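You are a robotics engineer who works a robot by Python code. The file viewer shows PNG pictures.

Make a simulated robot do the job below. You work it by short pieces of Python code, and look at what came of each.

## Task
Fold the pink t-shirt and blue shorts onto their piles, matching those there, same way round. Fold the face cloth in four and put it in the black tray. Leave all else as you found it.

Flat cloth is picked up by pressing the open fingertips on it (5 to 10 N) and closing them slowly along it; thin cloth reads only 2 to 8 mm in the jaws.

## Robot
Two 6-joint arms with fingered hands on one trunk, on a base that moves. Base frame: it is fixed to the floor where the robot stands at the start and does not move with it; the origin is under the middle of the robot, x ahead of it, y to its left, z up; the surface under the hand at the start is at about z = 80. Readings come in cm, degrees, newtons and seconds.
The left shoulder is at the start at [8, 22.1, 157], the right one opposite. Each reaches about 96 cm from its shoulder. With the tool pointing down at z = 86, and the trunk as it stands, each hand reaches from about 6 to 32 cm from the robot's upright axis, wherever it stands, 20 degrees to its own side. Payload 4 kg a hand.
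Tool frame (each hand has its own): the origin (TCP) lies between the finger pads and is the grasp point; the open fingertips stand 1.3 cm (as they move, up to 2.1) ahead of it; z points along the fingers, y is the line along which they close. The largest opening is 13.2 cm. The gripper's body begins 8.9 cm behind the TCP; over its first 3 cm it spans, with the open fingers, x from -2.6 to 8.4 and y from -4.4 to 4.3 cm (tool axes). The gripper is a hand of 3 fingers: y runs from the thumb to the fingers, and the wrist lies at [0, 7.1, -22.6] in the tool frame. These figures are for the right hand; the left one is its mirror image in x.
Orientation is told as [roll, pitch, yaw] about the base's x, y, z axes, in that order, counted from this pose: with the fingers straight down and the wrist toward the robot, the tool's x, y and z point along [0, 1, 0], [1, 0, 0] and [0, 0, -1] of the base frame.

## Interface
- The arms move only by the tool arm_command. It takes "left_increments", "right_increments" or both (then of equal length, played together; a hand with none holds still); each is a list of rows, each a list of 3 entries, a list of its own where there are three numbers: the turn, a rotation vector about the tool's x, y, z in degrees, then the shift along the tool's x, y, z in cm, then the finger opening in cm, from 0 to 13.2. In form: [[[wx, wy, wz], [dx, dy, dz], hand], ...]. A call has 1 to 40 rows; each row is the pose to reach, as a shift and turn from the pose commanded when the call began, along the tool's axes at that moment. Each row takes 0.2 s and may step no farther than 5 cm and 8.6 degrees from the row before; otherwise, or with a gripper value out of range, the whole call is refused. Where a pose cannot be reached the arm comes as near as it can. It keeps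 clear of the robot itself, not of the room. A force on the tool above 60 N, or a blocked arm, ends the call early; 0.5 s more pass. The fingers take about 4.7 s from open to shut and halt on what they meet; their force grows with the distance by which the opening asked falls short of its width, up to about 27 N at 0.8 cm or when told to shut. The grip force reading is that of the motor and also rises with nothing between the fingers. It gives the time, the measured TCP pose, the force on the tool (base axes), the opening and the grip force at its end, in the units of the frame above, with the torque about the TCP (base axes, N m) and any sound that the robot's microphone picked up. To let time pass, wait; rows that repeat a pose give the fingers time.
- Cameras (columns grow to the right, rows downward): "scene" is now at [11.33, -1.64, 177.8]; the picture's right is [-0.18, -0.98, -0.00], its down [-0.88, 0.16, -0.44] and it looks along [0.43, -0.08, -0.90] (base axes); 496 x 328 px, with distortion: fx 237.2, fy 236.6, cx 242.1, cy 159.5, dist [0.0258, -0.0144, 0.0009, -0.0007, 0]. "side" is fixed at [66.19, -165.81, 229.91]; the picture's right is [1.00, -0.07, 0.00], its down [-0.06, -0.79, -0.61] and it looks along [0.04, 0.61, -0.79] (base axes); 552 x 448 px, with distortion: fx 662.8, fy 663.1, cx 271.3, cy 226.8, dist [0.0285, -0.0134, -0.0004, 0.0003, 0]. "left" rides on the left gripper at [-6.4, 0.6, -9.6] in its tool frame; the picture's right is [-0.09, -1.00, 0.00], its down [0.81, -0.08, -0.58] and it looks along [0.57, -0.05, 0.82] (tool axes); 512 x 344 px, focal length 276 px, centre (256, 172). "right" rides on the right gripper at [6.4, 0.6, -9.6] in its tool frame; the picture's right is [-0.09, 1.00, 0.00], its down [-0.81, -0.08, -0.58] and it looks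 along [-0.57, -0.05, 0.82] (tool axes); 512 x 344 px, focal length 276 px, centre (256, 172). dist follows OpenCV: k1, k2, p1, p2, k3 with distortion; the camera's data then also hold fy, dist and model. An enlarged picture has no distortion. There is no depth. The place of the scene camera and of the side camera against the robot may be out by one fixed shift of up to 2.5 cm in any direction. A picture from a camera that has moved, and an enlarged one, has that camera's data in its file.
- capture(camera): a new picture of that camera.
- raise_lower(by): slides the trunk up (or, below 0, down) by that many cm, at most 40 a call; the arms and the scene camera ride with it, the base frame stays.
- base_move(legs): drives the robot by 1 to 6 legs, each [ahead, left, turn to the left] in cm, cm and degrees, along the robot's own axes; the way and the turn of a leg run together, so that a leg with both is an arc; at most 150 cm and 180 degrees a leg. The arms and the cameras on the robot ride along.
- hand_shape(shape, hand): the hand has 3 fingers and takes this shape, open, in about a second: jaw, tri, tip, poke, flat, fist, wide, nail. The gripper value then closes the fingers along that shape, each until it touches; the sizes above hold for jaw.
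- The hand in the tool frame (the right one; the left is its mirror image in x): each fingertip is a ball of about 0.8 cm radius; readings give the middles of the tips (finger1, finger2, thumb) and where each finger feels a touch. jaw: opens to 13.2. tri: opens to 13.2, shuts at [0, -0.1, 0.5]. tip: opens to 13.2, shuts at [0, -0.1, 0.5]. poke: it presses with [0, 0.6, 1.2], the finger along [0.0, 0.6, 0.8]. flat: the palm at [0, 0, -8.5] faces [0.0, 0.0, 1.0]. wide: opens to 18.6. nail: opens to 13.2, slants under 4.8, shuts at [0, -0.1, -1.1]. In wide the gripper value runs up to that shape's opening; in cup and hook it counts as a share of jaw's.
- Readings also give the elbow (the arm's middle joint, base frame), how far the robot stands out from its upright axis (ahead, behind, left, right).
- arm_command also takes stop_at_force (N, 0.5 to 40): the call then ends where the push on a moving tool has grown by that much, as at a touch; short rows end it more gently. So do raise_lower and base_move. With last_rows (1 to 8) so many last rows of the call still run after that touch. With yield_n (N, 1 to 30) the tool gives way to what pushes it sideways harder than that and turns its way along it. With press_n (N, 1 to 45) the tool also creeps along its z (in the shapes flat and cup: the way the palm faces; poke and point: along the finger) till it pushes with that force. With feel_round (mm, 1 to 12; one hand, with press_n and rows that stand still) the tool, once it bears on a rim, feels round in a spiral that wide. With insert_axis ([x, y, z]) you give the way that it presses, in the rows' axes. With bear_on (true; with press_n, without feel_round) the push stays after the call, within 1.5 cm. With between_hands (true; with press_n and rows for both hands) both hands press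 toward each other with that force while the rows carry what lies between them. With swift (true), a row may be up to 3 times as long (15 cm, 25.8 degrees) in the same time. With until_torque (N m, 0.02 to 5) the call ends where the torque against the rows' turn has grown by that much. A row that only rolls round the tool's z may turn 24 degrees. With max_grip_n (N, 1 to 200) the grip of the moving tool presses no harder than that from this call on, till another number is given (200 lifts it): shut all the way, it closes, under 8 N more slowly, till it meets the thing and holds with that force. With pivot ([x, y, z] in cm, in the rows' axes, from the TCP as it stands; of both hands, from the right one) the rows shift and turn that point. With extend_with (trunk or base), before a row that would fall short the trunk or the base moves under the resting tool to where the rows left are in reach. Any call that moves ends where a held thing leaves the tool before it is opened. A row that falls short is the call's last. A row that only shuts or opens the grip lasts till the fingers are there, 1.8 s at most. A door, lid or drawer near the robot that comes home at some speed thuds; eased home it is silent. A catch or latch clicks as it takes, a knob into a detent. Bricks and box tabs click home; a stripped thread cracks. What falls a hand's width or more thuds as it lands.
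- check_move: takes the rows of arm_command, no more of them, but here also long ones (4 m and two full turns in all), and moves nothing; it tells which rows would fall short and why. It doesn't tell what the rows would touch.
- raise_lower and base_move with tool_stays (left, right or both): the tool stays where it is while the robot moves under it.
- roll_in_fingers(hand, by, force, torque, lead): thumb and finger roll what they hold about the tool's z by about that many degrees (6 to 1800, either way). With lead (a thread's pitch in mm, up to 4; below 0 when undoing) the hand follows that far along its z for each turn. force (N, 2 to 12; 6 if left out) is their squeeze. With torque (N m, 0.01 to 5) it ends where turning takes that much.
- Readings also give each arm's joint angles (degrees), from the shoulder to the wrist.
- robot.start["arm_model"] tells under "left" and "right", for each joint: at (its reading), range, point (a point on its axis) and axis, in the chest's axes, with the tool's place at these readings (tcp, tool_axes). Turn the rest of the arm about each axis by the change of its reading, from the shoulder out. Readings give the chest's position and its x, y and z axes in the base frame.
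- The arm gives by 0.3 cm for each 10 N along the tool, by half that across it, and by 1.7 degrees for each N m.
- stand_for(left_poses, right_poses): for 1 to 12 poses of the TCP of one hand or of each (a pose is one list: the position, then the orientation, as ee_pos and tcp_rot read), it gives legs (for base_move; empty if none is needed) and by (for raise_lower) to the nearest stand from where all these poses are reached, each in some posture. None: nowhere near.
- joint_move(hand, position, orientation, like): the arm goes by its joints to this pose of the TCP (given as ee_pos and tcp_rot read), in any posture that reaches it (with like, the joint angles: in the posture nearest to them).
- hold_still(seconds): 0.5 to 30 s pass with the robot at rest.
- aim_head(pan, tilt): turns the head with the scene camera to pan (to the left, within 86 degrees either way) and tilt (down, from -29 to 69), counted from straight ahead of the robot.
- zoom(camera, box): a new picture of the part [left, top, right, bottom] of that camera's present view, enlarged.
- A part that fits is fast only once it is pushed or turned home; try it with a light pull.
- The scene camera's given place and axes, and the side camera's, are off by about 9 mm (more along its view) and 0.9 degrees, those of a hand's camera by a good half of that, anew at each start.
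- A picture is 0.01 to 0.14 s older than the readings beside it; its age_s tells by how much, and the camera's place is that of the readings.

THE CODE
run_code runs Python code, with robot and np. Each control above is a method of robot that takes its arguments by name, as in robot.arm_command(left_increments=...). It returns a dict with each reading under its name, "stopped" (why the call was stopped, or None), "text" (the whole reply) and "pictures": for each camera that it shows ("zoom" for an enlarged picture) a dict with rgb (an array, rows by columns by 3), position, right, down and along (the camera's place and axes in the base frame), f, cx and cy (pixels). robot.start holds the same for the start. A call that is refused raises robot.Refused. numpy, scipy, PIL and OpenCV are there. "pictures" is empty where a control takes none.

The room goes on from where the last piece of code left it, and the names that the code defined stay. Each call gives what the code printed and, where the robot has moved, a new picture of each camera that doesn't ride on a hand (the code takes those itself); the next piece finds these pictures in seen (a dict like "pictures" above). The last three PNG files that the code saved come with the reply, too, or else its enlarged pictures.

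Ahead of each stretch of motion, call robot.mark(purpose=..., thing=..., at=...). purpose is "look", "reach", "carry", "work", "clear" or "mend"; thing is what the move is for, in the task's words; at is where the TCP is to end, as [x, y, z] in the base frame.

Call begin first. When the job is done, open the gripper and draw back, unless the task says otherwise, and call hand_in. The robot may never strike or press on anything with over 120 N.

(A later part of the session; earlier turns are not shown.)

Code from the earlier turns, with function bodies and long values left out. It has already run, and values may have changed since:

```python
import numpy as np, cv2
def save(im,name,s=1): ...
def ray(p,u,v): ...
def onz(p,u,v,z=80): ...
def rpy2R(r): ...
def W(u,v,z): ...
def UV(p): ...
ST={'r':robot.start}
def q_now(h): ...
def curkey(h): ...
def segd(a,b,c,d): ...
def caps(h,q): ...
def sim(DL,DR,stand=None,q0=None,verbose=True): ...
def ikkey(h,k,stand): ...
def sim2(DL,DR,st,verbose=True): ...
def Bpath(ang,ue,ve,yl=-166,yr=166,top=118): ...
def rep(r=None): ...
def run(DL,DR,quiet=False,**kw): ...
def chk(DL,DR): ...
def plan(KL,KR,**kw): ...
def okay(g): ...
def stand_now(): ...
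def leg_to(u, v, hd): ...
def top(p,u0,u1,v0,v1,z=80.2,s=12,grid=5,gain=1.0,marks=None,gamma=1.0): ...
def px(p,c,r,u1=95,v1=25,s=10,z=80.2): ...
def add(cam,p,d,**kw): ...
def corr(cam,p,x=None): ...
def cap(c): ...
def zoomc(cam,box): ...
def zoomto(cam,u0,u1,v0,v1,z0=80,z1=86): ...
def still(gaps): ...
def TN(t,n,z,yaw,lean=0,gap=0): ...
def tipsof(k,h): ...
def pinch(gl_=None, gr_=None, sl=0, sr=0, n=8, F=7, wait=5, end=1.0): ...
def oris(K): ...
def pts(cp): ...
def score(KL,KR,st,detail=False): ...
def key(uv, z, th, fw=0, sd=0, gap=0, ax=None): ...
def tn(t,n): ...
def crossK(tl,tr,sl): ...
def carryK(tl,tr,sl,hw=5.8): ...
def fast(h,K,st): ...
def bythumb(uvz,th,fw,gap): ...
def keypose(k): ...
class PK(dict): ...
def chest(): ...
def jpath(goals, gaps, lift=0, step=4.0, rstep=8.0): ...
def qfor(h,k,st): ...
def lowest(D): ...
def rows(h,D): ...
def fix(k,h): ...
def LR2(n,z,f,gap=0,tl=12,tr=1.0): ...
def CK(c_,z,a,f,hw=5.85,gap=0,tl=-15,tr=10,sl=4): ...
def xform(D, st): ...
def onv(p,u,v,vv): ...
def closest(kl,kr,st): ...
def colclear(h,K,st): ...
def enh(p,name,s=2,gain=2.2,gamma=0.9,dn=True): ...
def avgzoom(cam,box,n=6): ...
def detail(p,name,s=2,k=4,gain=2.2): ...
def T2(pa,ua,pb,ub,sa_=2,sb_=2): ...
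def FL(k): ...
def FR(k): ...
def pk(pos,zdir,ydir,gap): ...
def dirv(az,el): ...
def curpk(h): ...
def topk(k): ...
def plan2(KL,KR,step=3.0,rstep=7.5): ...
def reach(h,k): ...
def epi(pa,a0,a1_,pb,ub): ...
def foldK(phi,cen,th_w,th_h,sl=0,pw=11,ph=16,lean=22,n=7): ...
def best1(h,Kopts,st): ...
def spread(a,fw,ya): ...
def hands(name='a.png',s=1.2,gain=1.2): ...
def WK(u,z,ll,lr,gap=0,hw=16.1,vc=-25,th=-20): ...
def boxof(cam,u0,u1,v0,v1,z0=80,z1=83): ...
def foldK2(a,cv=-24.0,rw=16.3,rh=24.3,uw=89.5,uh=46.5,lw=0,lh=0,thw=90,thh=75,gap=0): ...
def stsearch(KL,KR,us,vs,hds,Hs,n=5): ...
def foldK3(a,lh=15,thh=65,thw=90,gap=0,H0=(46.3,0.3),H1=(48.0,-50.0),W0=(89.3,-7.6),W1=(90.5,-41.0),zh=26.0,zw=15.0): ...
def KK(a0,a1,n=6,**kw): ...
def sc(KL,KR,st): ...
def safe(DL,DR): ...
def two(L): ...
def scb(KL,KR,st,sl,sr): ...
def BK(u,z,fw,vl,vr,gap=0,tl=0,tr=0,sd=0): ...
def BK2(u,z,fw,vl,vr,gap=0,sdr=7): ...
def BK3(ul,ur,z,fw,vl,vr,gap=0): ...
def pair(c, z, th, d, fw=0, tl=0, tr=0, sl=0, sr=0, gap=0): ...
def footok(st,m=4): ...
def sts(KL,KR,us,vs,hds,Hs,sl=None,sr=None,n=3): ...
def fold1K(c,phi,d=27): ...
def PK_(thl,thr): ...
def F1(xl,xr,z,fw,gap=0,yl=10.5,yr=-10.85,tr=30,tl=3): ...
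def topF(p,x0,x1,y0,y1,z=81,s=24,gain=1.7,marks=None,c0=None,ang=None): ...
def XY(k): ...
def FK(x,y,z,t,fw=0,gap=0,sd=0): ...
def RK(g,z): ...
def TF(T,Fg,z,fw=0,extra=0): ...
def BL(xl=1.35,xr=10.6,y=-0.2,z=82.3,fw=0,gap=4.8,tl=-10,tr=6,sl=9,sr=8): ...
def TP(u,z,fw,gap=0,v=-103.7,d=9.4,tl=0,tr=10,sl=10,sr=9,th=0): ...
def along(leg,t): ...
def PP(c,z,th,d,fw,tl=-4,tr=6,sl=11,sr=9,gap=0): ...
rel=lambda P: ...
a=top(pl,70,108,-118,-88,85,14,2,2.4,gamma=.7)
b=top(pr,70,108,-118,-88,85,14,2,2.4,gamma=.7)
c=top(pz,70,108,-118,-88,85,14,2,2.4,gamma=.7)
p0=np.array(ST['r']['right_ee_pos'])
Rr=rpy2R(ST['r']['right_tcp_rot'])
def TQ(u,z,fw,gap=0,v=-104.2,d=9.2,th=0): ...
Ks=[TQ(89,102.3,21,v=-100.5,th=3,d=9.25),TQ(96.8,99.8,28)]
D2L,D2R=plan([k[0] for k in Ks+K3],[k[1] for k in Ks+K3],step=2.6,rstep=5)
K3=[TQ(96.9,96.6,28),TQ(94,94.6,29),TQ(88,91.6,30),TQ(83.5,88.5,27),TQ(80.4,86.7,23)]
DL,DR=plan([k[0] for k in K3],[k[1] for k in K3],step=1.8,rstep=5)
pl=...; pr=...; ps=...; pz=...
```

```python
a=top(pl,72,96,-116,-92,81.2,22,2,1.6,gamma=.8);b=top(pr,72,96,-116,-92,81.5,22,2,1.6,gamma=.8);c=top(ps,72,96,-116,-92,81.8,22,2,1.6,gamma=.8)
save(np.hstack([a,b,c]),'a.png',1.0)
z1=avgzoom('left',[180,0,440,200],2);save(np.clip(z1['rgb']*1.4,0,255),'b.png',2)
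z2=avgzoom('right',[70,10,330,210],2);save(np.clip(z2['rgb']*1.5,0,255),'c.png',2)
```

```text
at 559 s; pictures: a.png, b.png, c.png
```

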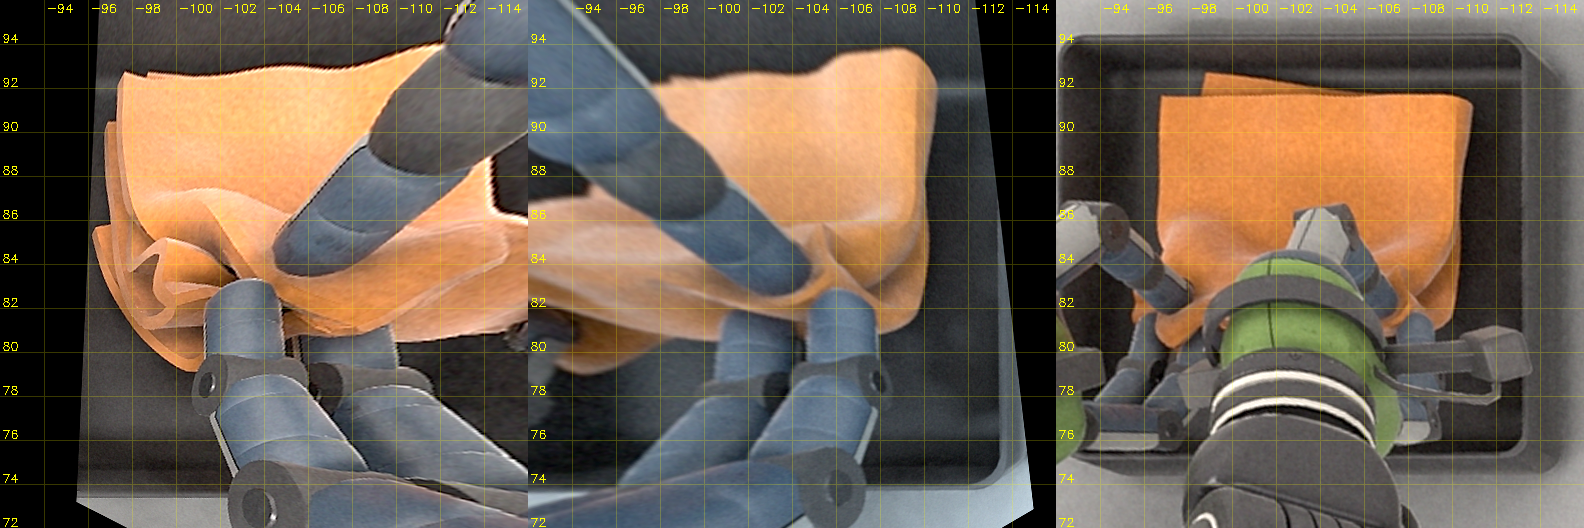

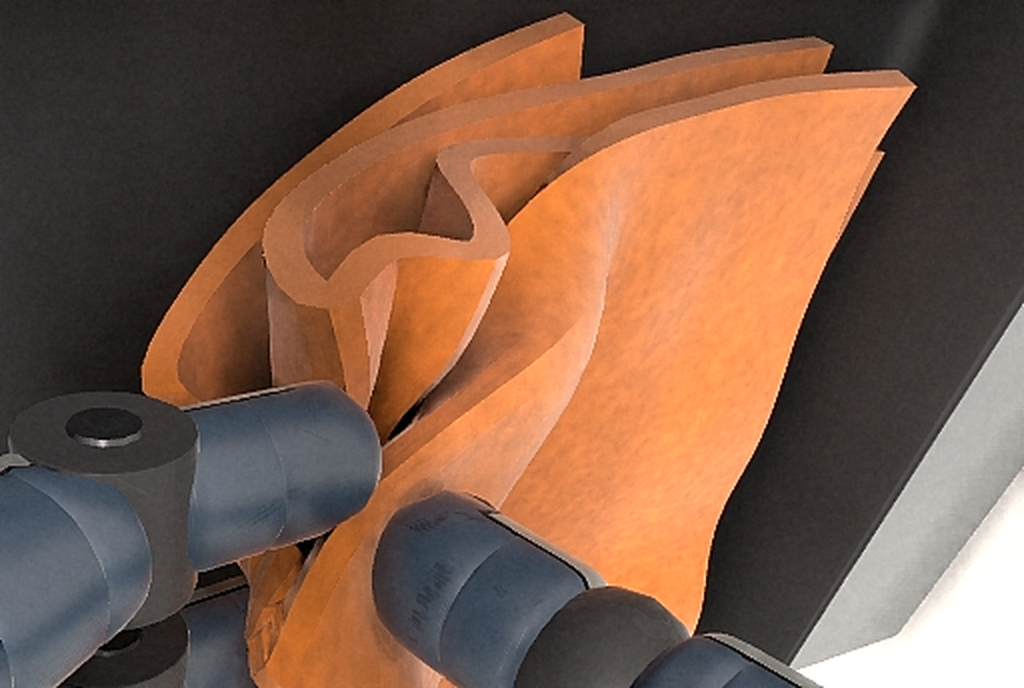

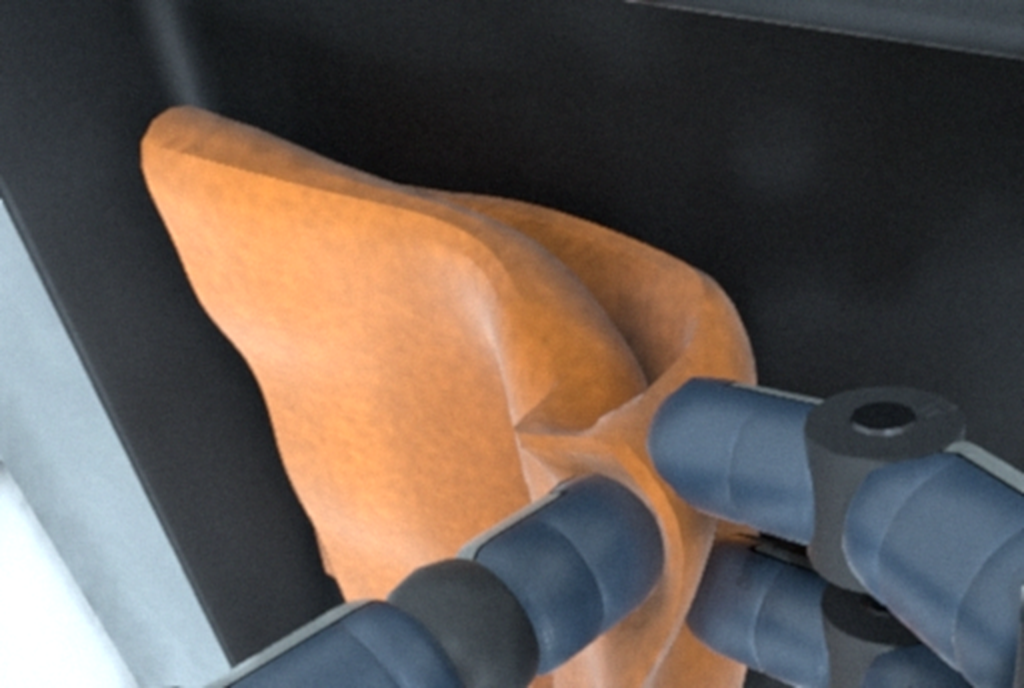

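```python
def fingerpts(k):
    p,R=keypose(k);o=max(0,(k[6]-1.2))/2;P=[]
    for x in (-1.2,1.2):
        ch=np.array([[x,1.1+o,.3],[x,2.8+.85*o,-1.1],[x,4.2+.5*o,-4.0],[x,3.3,-8.6]]);P+=[a+(b-a)*t for a,b in zip(ch,ch[1:]) for t in np.linspace(0,1,8)]
    ch=np.array([[0,-.8-o,.1],[0,-2.6-.85*o,-1.6],[0,-4.6-.5*o,-4.1],[0,-3,-8.6]]);P+=[a+(b-a)*t for a,b in zip(ch,ch[1:]) for t in np.linspace(0,1,8)]
    return UV(p+np.array(P)@R.T)
WALLS=[((74.6,-114.2,80),(75.0,-93.6,85)),((92.6,-114.2,80),(93,-93.6,85)),((74.6,-94,80),(93,-93.6,85)),((74.6,-114.2,80),(93,-113.8,85))]
def trayclear(k):
    P=fingerpts(k);return min(np.linalg.norm(np.maximum(0,np.maximum(np.array(a)-P,P-np.array(b))),axis=1).min() for a,b in WALLS)-1.0
K4=[TQ(81.5,93.5,24),TQ(87,99.6,26),TQ(95.2,100,28),TQ(97,96.4,30),TQ(93.5,93,34),TQ(89.2,89.4,39),TQ(86.2,85.9,41),TQ(83.8,84.4,35),TQ(81.6,84.1,21)]
DL,DR=plan([k[0] for k in K4],[k[1] for k in K4],step=2.4,rstep=4.5)
print([round(float(min(trayclear(a),trayclear(b))),1) for a,b in zip(DL,DR)]);print(safe(DL,DR))
for u,z,f in ((80,84,8),(80,84,4),(80.3,84,10),(79.8,84.4,8),(80.5,83.6,8)):
    k=TQ(u,z,f);print(u,z,f,round(trayclear(k[0]),2),round(trayclear(k[1]),2))
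```

```text
[2.3, 4.0, 6.0, 7.7, 9.8, 11.7, 13.0, 13.3, 13.2, 13.0, 13.1, 11.8, 9.5, 7.6, 6.0, 4.7, 4.1, 3.2, 2.3, 1.8, 1.7, 1.1, 0.6, 0.6, 0.7]
n 25 L err 0.0@12 mg 48 jump 10 | R err 0.0@16 mg 21 jump 14 | clear 3.4@7 [ -38.   20.   62.  -55.  -41. -102.] [  6.   8.  79.  45. -38. 133.]
True
80 84 8 0.49 0.49
80 84 4 0.7 0.7
80.3 84 10 0.56 0.56
79.8 84.4 8 0.5 0.5
80.5 83.6 8 0.66 0.66
at 559 s; pictures: scene, side
```

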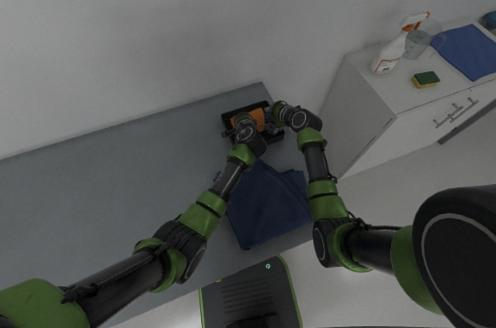

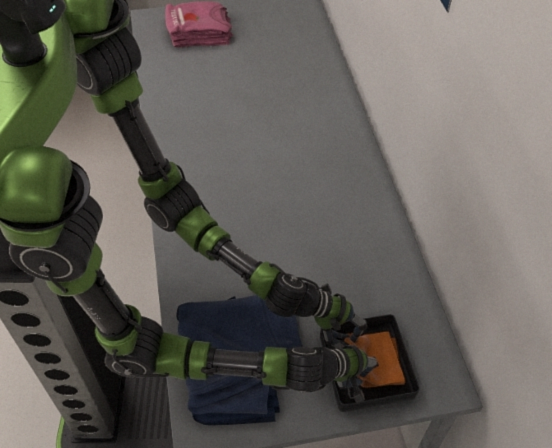

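```python
K4=[TQ(81.5,93.5,24),TQ(87,99.8,26),TQ(95.4,100.2,28),TQ(97.2,96.4,30),TQ(93.5,93,34),TQ(89.2,89.4,38),TQ(86.2,85.9,40),TQ(84.4,84.5,37)]
DL,DR=plan([k[0] for k in K4],[k[1] for k in K4],step=2.1,rstep=4)
if safe(DL,DR):
    robot.mark(purpose='mend',thing='face cloth, lay it again so that its layers match',at=list(W(80.2,-104.2,84)))
    run(DL,DR,stop_at_force=None) if False else run(DL,DR)
    pl,pr=hands('a.png',1.5,1.6)
    ps=zoomto('side',72,100,-118,-92,80,92);save(np.clip(ps['rgb']*1.5,0,255),'c.png',1.6)
    pz=zoomto('scene',72,100,-118,-90,80,92);save(np.clip(pz['rgb']*1.8,0,255),'b.png',1.6)
```

```text
n 24 L err 0.0@22 mg 48 jump 7 | R err 0.0@22 mg 21 jump 9 | clear 3.4@8 [-40.  21.  53. -89. -41. -72.] [  6.   7.  74.  82. -27.  96.]
t 564.5 stopped: None
  left [  84.4  -99.6   84.4 -183.8   36.9  -11. ] gap 1.18 grip 26.6 F [-0.9, -1.0, -0.3] q [-40.  21.  54. -89. -41. -73.]
  right [  84.4 -108.8   84.6 -171.2   37.1    8.9] gap 1.12 grip 26.6 F [0.7, 1.8, -1.0] q [  6.   6.  75.  81. -26.  97.]
at 565 s; pictures: scene, side, a.png, c.png, b.png
```

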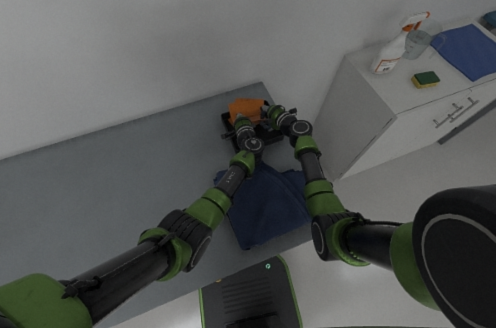

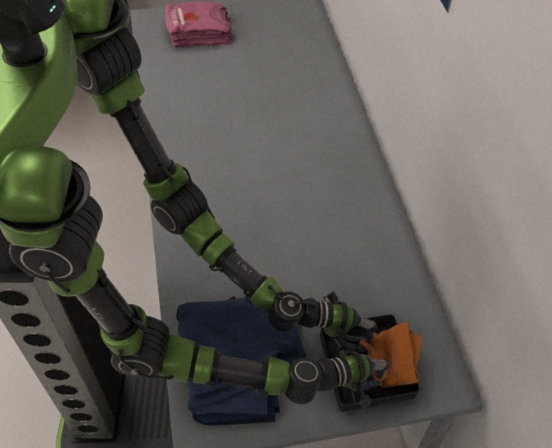

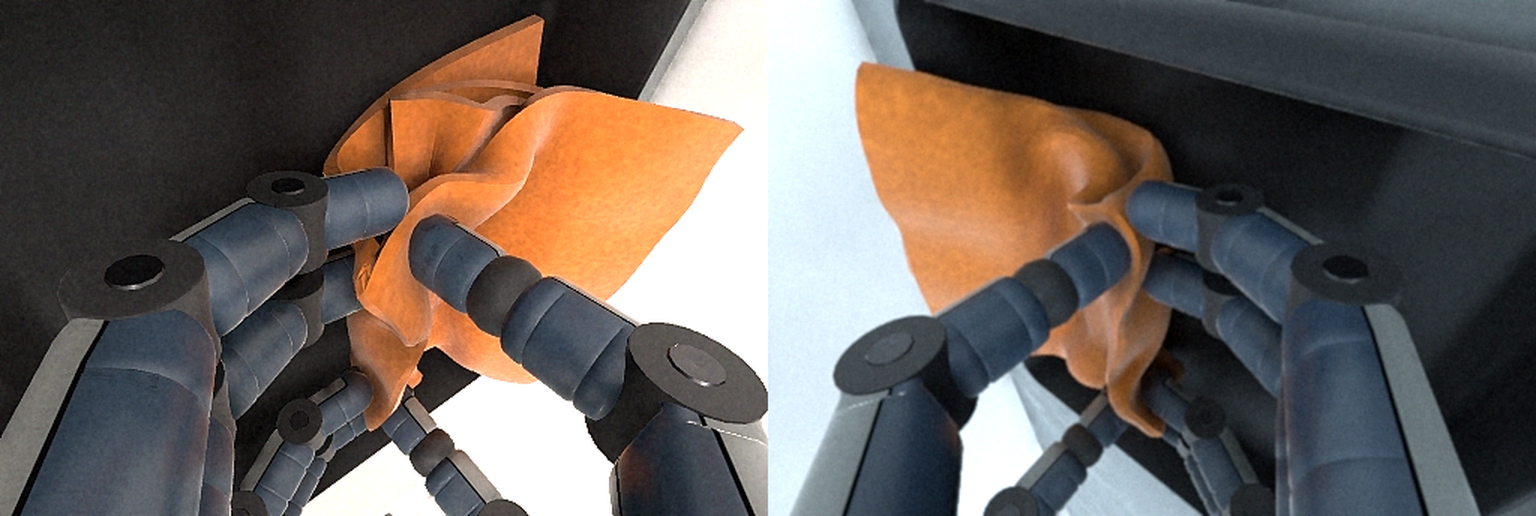

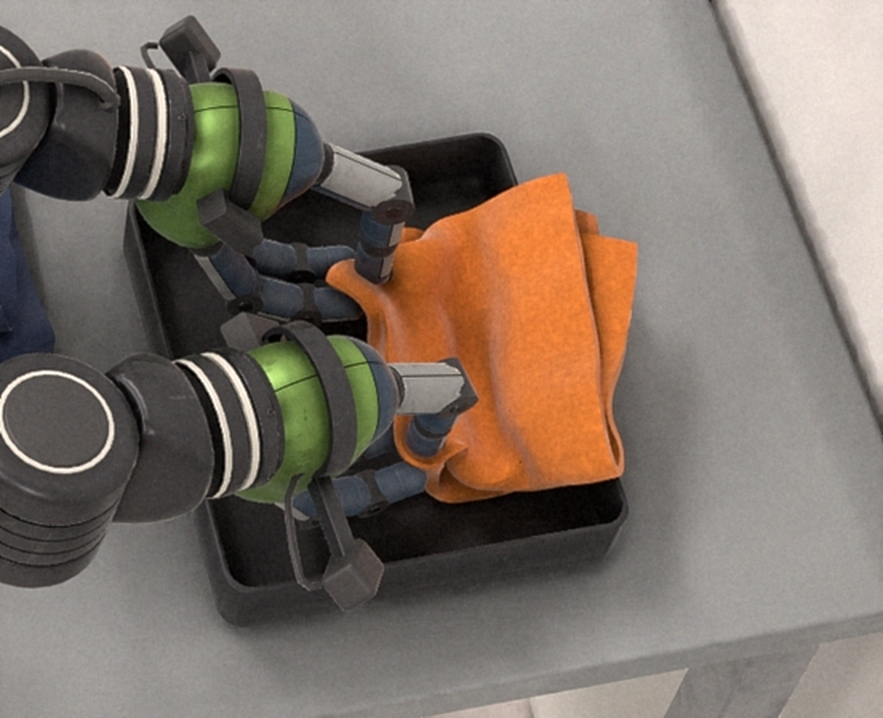

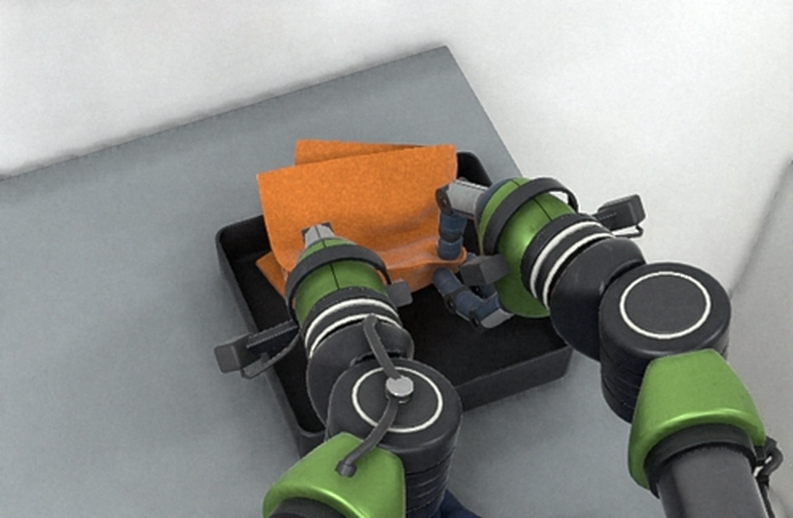

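```python
a=top(pl,70,98,-117,-91,80.8,20,2,1.6,gamma=.8);b=top(pz,70,98,-117,-91,85,20,2,2,gamma=.7);c=top(ps,70,98,-117,-91,85,20,2,2,gamma=.7)
save(np.hstack([a,b,c]),'a.png',1.0)
z1=avgzoom('left',[180,0,440,200],2);save(np.clip(z1['rgb']*1.4,0,255),'b.png',2)
```

```text
at 565 s; pictures: a.png, b.png
```

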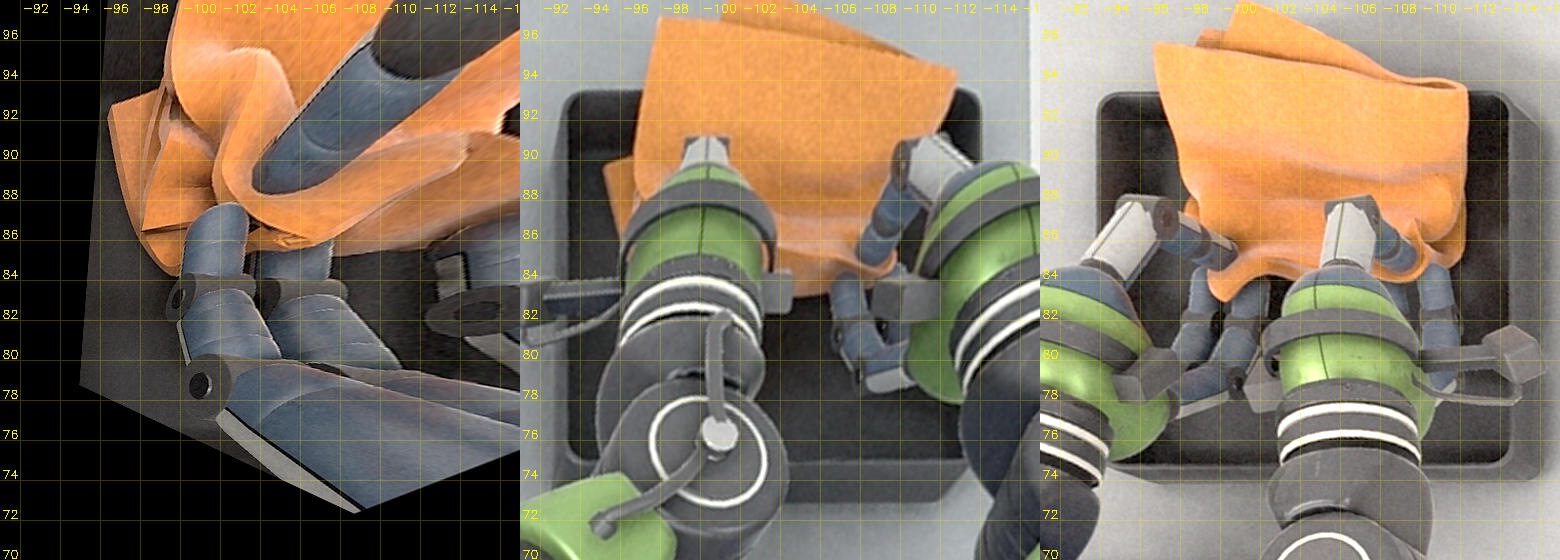

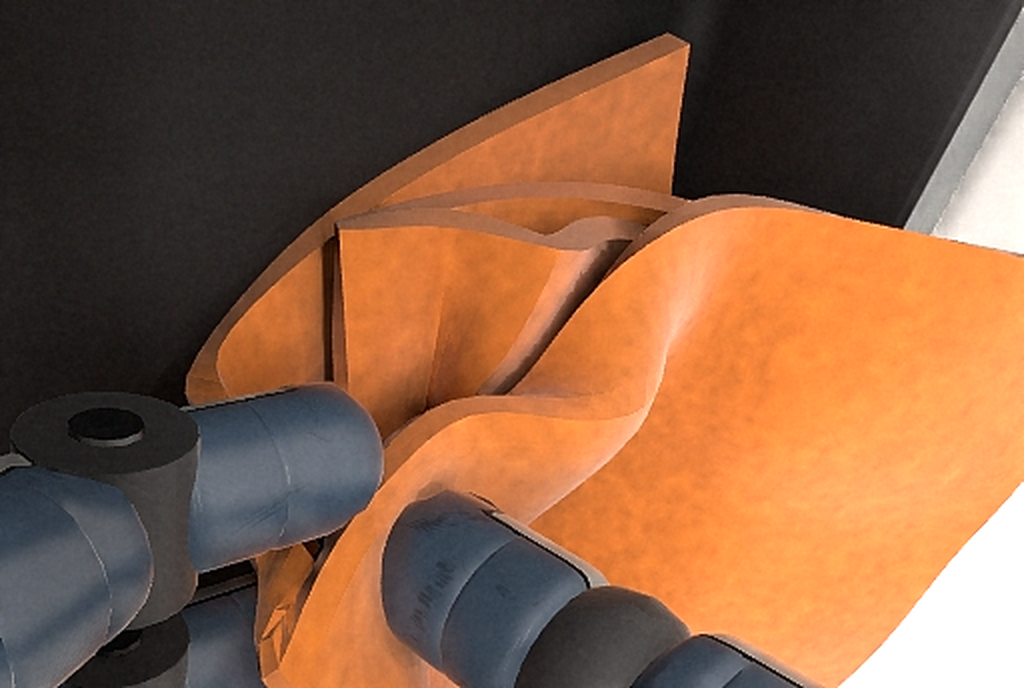

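```python
K5=[TQ(83,84.2,30),TQ(81.4,84.1,18),TQ(79.8,84.3,5)]
DL,DR=plan([k[0] for k in K5],[k[1] for k in K5],step=1.2,rstep=5)
print([round(float(min(trayclear(a),trayclear(b))),1) for a,b in zip(DL,DR)])
if safe(DL,DR):
    robot.mark(purpose='carry',thing='face cloth, into the black tray',at=list(W(79.8,-104.2,84.3)))
    run(DL,DR)
    pl,pr=hands('a.png',1.5,1.6)
    ps=zoomto('side',72,100,-118,-92,80,92);save(np.clip(ps['rgb']*1.5,0,255),'c.png',1.6)
    pz=zoomto('scene',72,100,-118,-90,80,92);save(np.clip(pz['rgb']*1.8,0,255),'b.png',1.6)
```

```text
[1.8, 1.5, 1.0, 0.9, 0.8, 0.8, 0.7, 0.7, 0.6]
n 9 L err 0.0@6 mg 49 jump 9 | R err 0.0@3 mg 23 jump 11 | clear 3.7@0 [ -35.   24.   63.  -30.  -48. -123.] [  5.  14.  78.  29. -53. 149.]
t 567.7 stopped: None
  left [  79.8  -99.6   84.3 -183.9    4.9  -10.8] gap 1.15 grip 26.8 F [-0.9, -1.1, 0.4] q [ -35.   23.   65.  -29.  -49. -123.]
  right [  79.8 -108.8   84.3 -170.9    4.8    9.1] gap 1.06 grip 26.9 F [-0.1, 1.8, 0.3] q [  4.  13.  79.  29. -54. 150.]
at 568 s; pictures: scene, side, a.png, c.png, b.png
```

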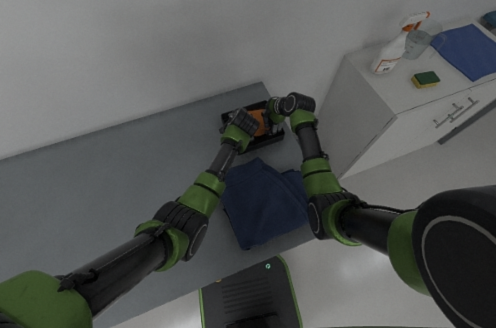

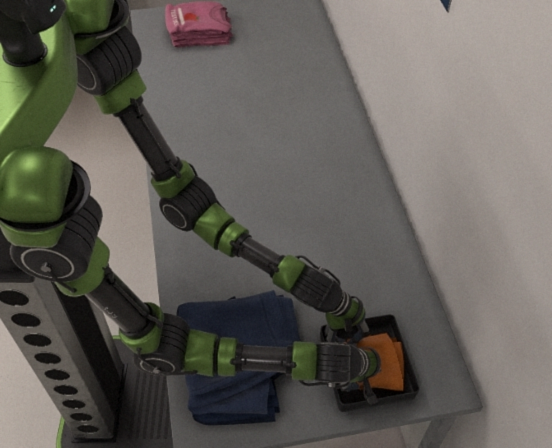

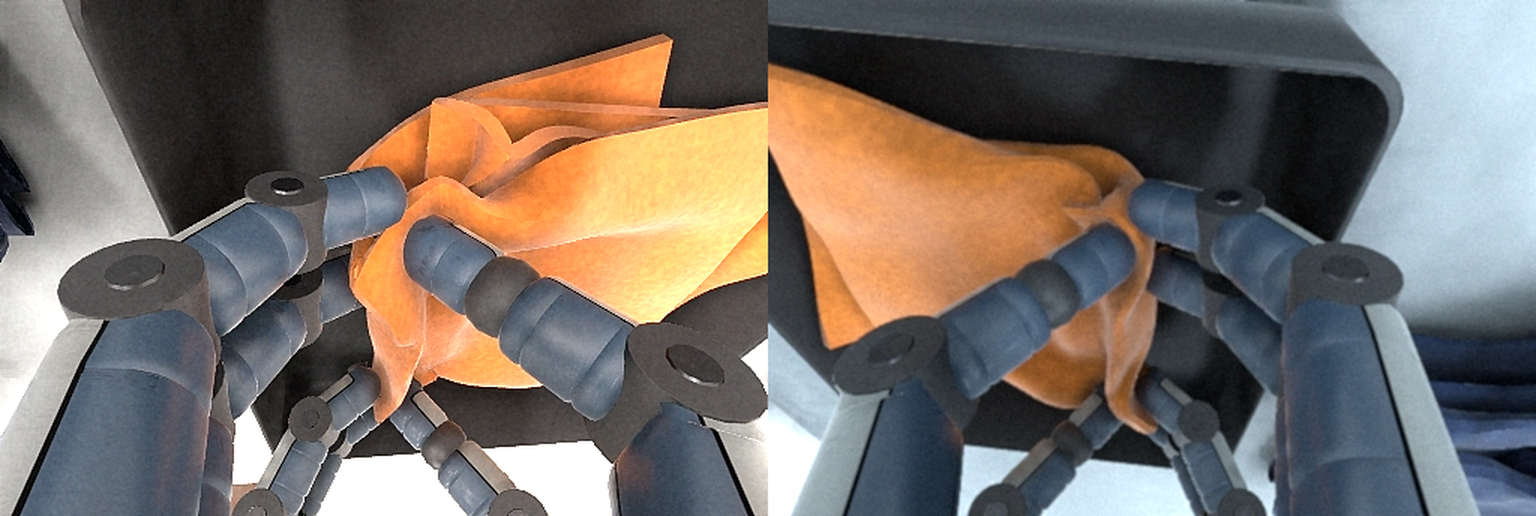

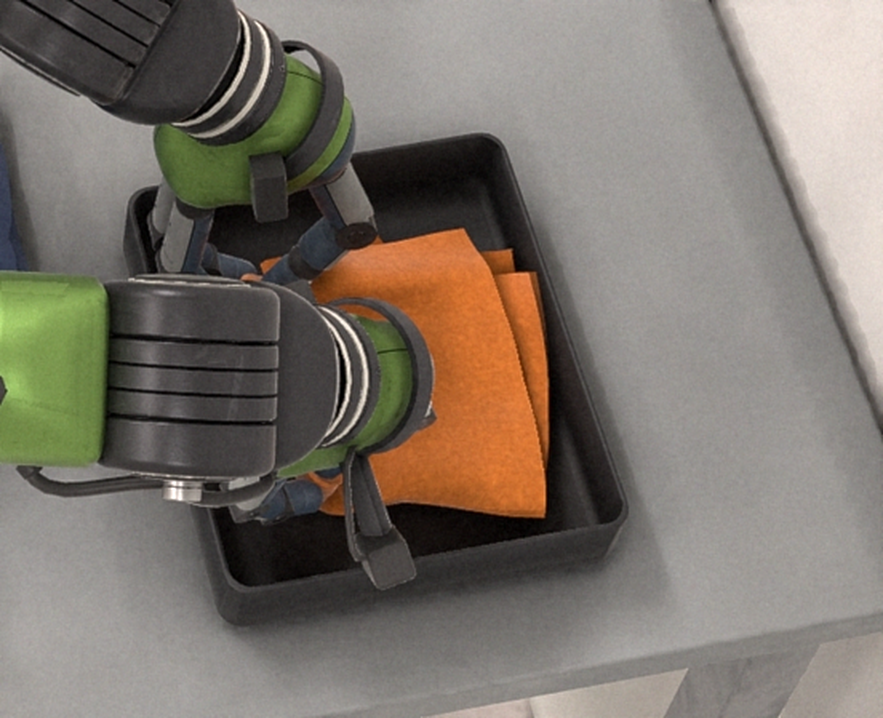

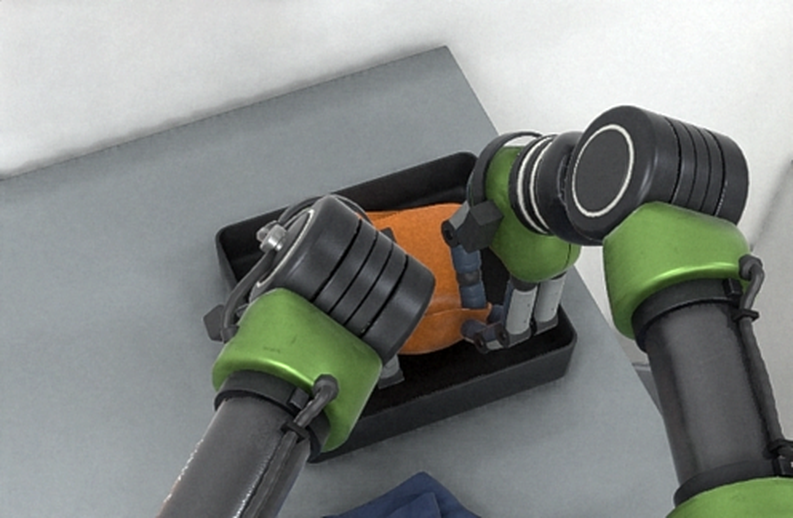

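```python
a=top(pl,72,96,-116,-92,80.8,22,2,1.5,gamma=.8);b=top(pr,72,96,-116,-92,81.2,22,2,1.6,gamma=.8);c=top(ps,72,96,-116,-92,82,22,2,1.6,gamma=.8)
save(np.hstack([a,b,c]),'a.png',1.0)
z1=avgzoom('left',[200,0,512,220],2);save(np.clip(z1['rgb']*1.3,0,255),'b.png',2)
z2=avgzoom('right',[0,20,312,240],2);save(np.clip(z2['rgb']*1.5,0,255),'c.png',2)
```

```text
at 568 s; pictures: a.png, b.png, c.png
```

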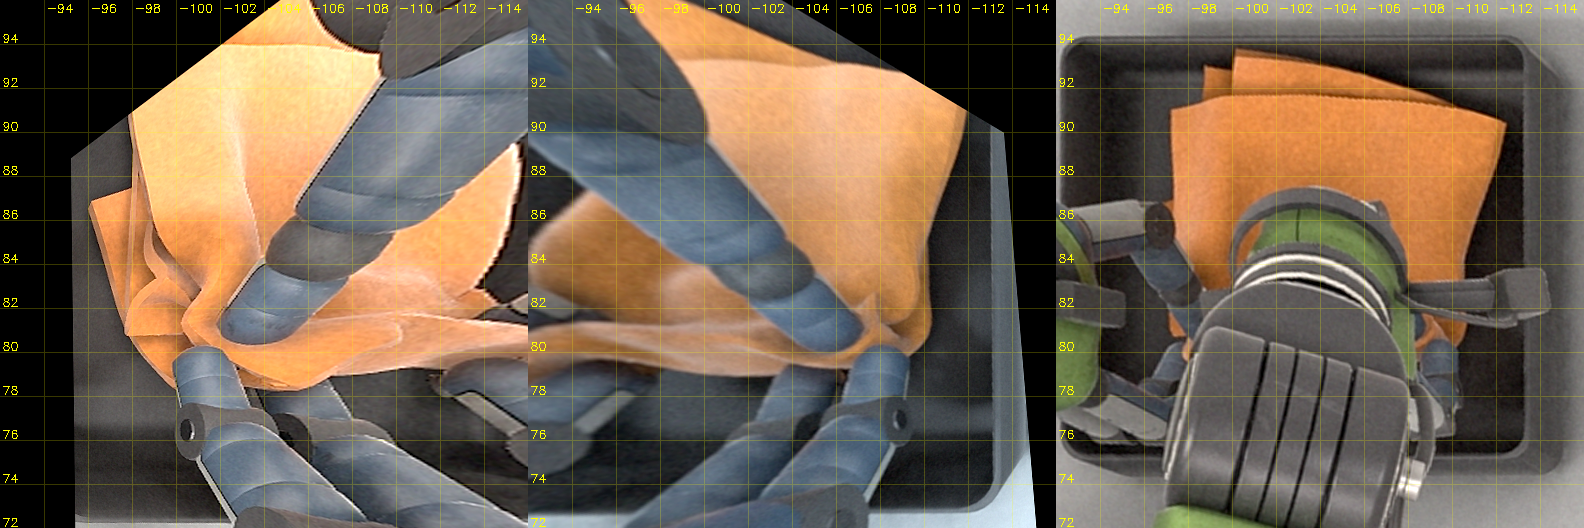

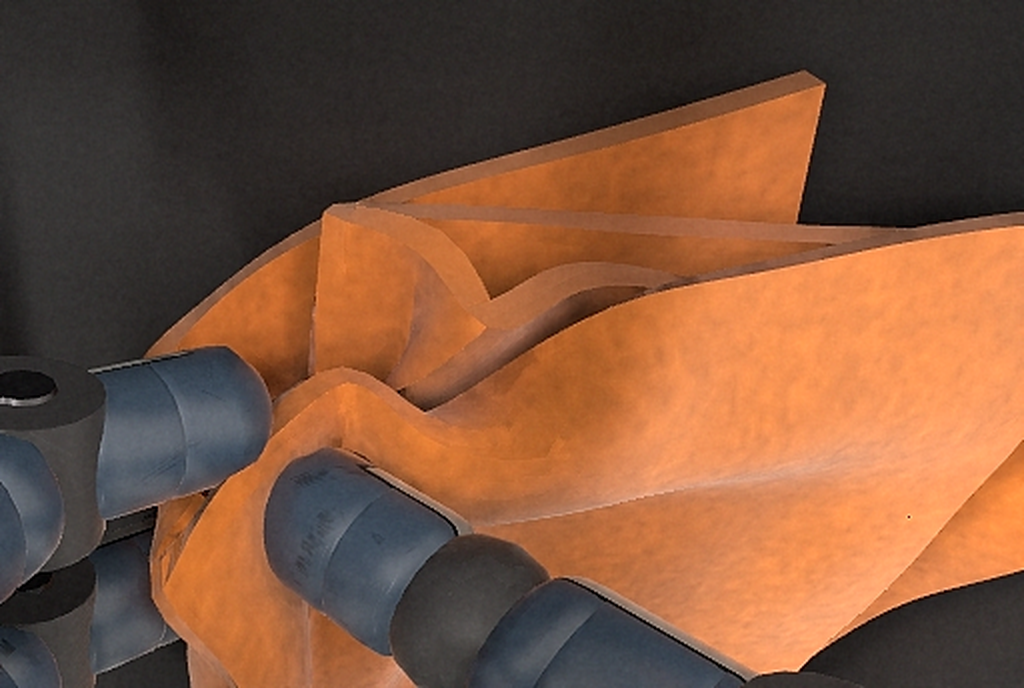

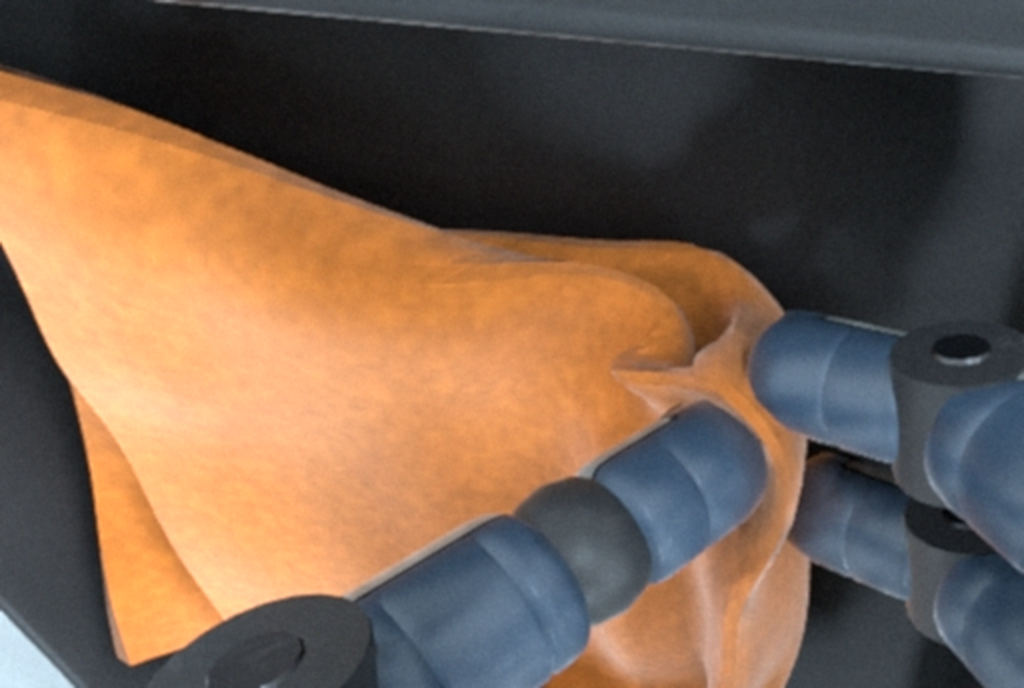

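```python
K6=[TQ(81.4,84.1,18),TQ(83.3,84.3,32)]
DL,DR=plan([k[0] for k in K6],[k[1] for k in K6],step=1.0,rstep=5)
print([round(float(min(trayclear(a),trayclear(b))),1) for a,b in zip(DL,DR)])
if safe(DL,DR):
    robot.mark(purpose='work',thing='face cloth, square its ends against the tray wall',at=list(W(83.3,-104.2,84.3)))
    run(DL,DR)
    pl,pr=hands('a.png',1.5,1.6)
    ps=zoomto('side',72,100,-118,-92,80,92);save(np.clip(ps['rgb']*1.5,0,255),'c.png',1.6)
    pz=zoomto('scene',72,100,-118,-90,80,92);save(np.clip(pz['rgb']*1.8,0,255),'b.png',1.6)
```

```text
[0.7, 0.8, 0.8, 0.8, 0.9, 1.1, 1.4, 1.5]
n 8 L err 0.0@5 mg 51 jump 9 | R err 0.0@5 mg 24 jump 8 | clear 3.8@7 [-39.  20.  57. -78. -40. -82.] [  6.   6.  77.  67. -29. 111.]
t 569.7 stopped: None
  left [  83.3  -99.6   84.3 -184.2   31.9  -11.3] gap 1.15 grip 26.5 F [-1.8, -1.6, 0.3] q [-40.  19.  59. -78. -40. -83.]
  right [  83.3 -108.8   84.3 -171.    32.     8.9] gap 1.06 grip 27.1 F [-0.5, 1.6, -0.4] q [  6.   6.  78.  67. -29. 111.]
at 570 s; pictures: scene, side, a.png, c.png, b.png
```

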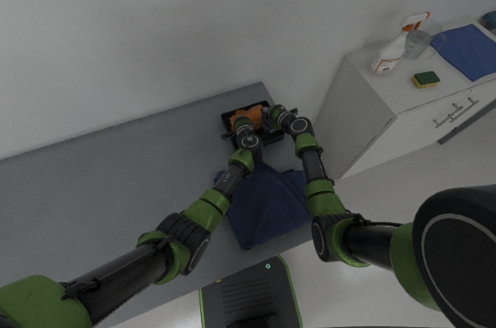

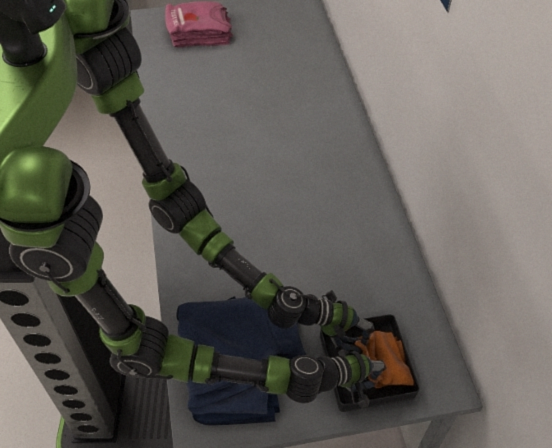

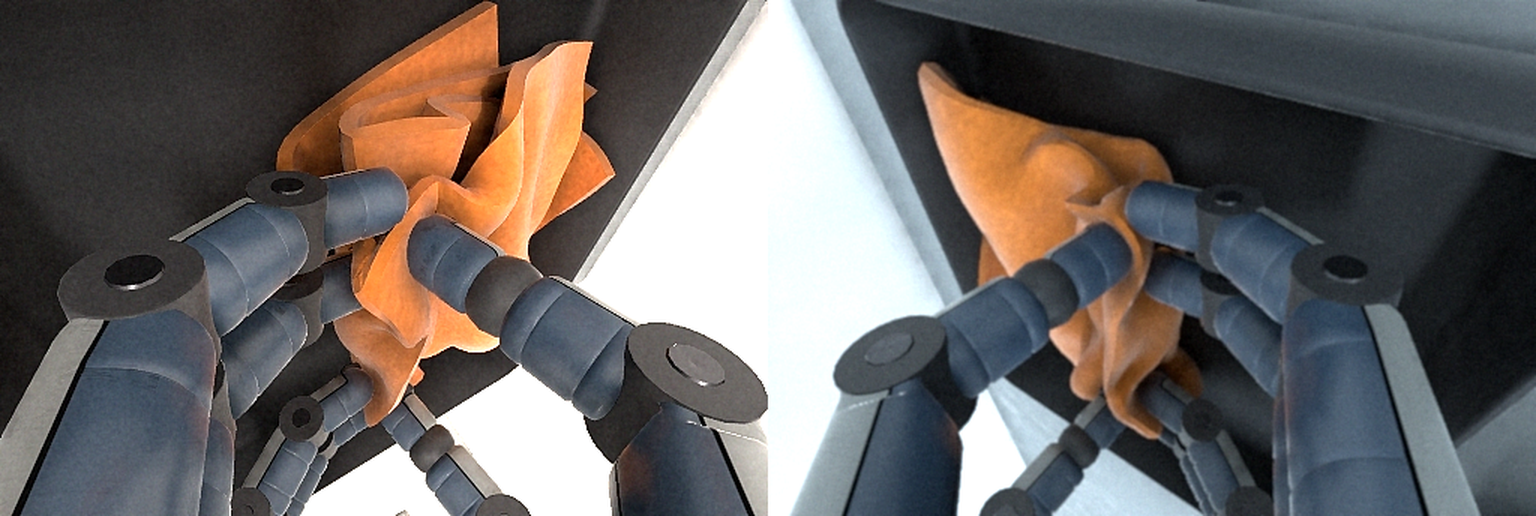

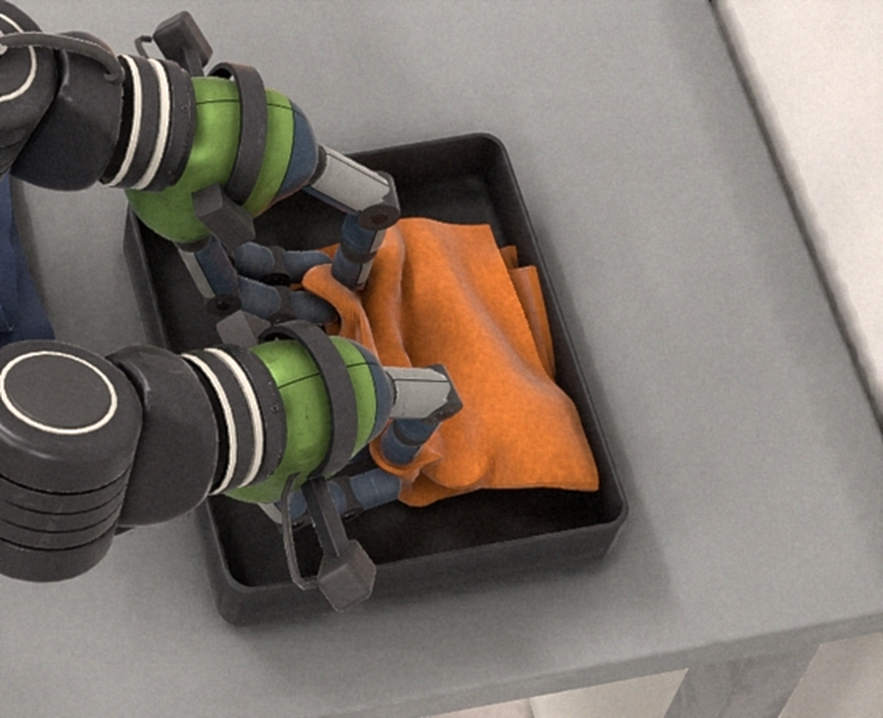

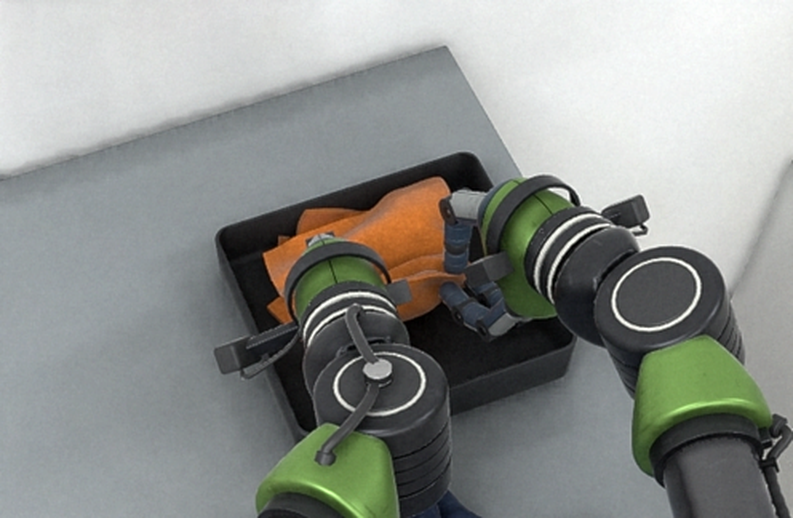

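```python
print(UV(onz(pl,495/1.5,8/1.5,80.8)))
ST['left_gap']=1.3;ST['right_gap']=1.3
K7=[TQ(83.0,84.35,27,2.2),TQ(82.4,84.5,18,3.3),TQ(81.6,84.9,5,3.9)]
DL,DR=plan([k[0] for k in K7],[k[1] for k in K7],step=1.0,rstep=4.5)
print([round(float(min(trayclear(a),trayclear(b))),1) for a,b in zip(DL,DR)])
if safe(DL,DR):
    robot.mark(purpose='clear',thing='face cloth, let the fold down',at=list(W(81.6,-104.2,84.9)))
    run(DL,DR)
    pl,pr=hands('a.png',1.5,1.6)
    ps=zoomto('side',72,100,-118,-92,80,92);save(np.clip(ps['rgb']*1.5,0,255),'c.png',1.6)
    pz=zoomto('scene',72,100,-118,-90,80,92);save(np.clip(pz['rgb']*1.8,0,255),'b.png',1.6)
```

```text
[ 88.1 -95.9  80.8]
[1.4, 1.3, 1.2, 1.3, 1.4, 1.5, 1.5, 1.5, 1.5]
n 9 L err 0.0@6 mg 48 jump 8 | R err 0.0@8 mg 22 jump 7 | clear 3.8@1 [ -33.   26.   61.  -29.  -48. -124.] [  4.  16.  75.  29. -53. 150.]
t 572.1 stopped: None
  left [  81.7  -99.6   84.9 -184.     5.3  -10.9] gap 3.78 grip 0.1 F [-0.6, 0.1, 0.2] q [ -33.   25.   62.  -29.  -48. -124.]
  right [  81.7 -108.8   84.9 -170.7    5.     9. ] gap 3.78 grip 0.0 F [-0.3, 1.2, 0.4] q [  4.  16.  76.  29. -53. 150.]
at 572 s; pictures: scene, side, a.png, c.png, b.png
```

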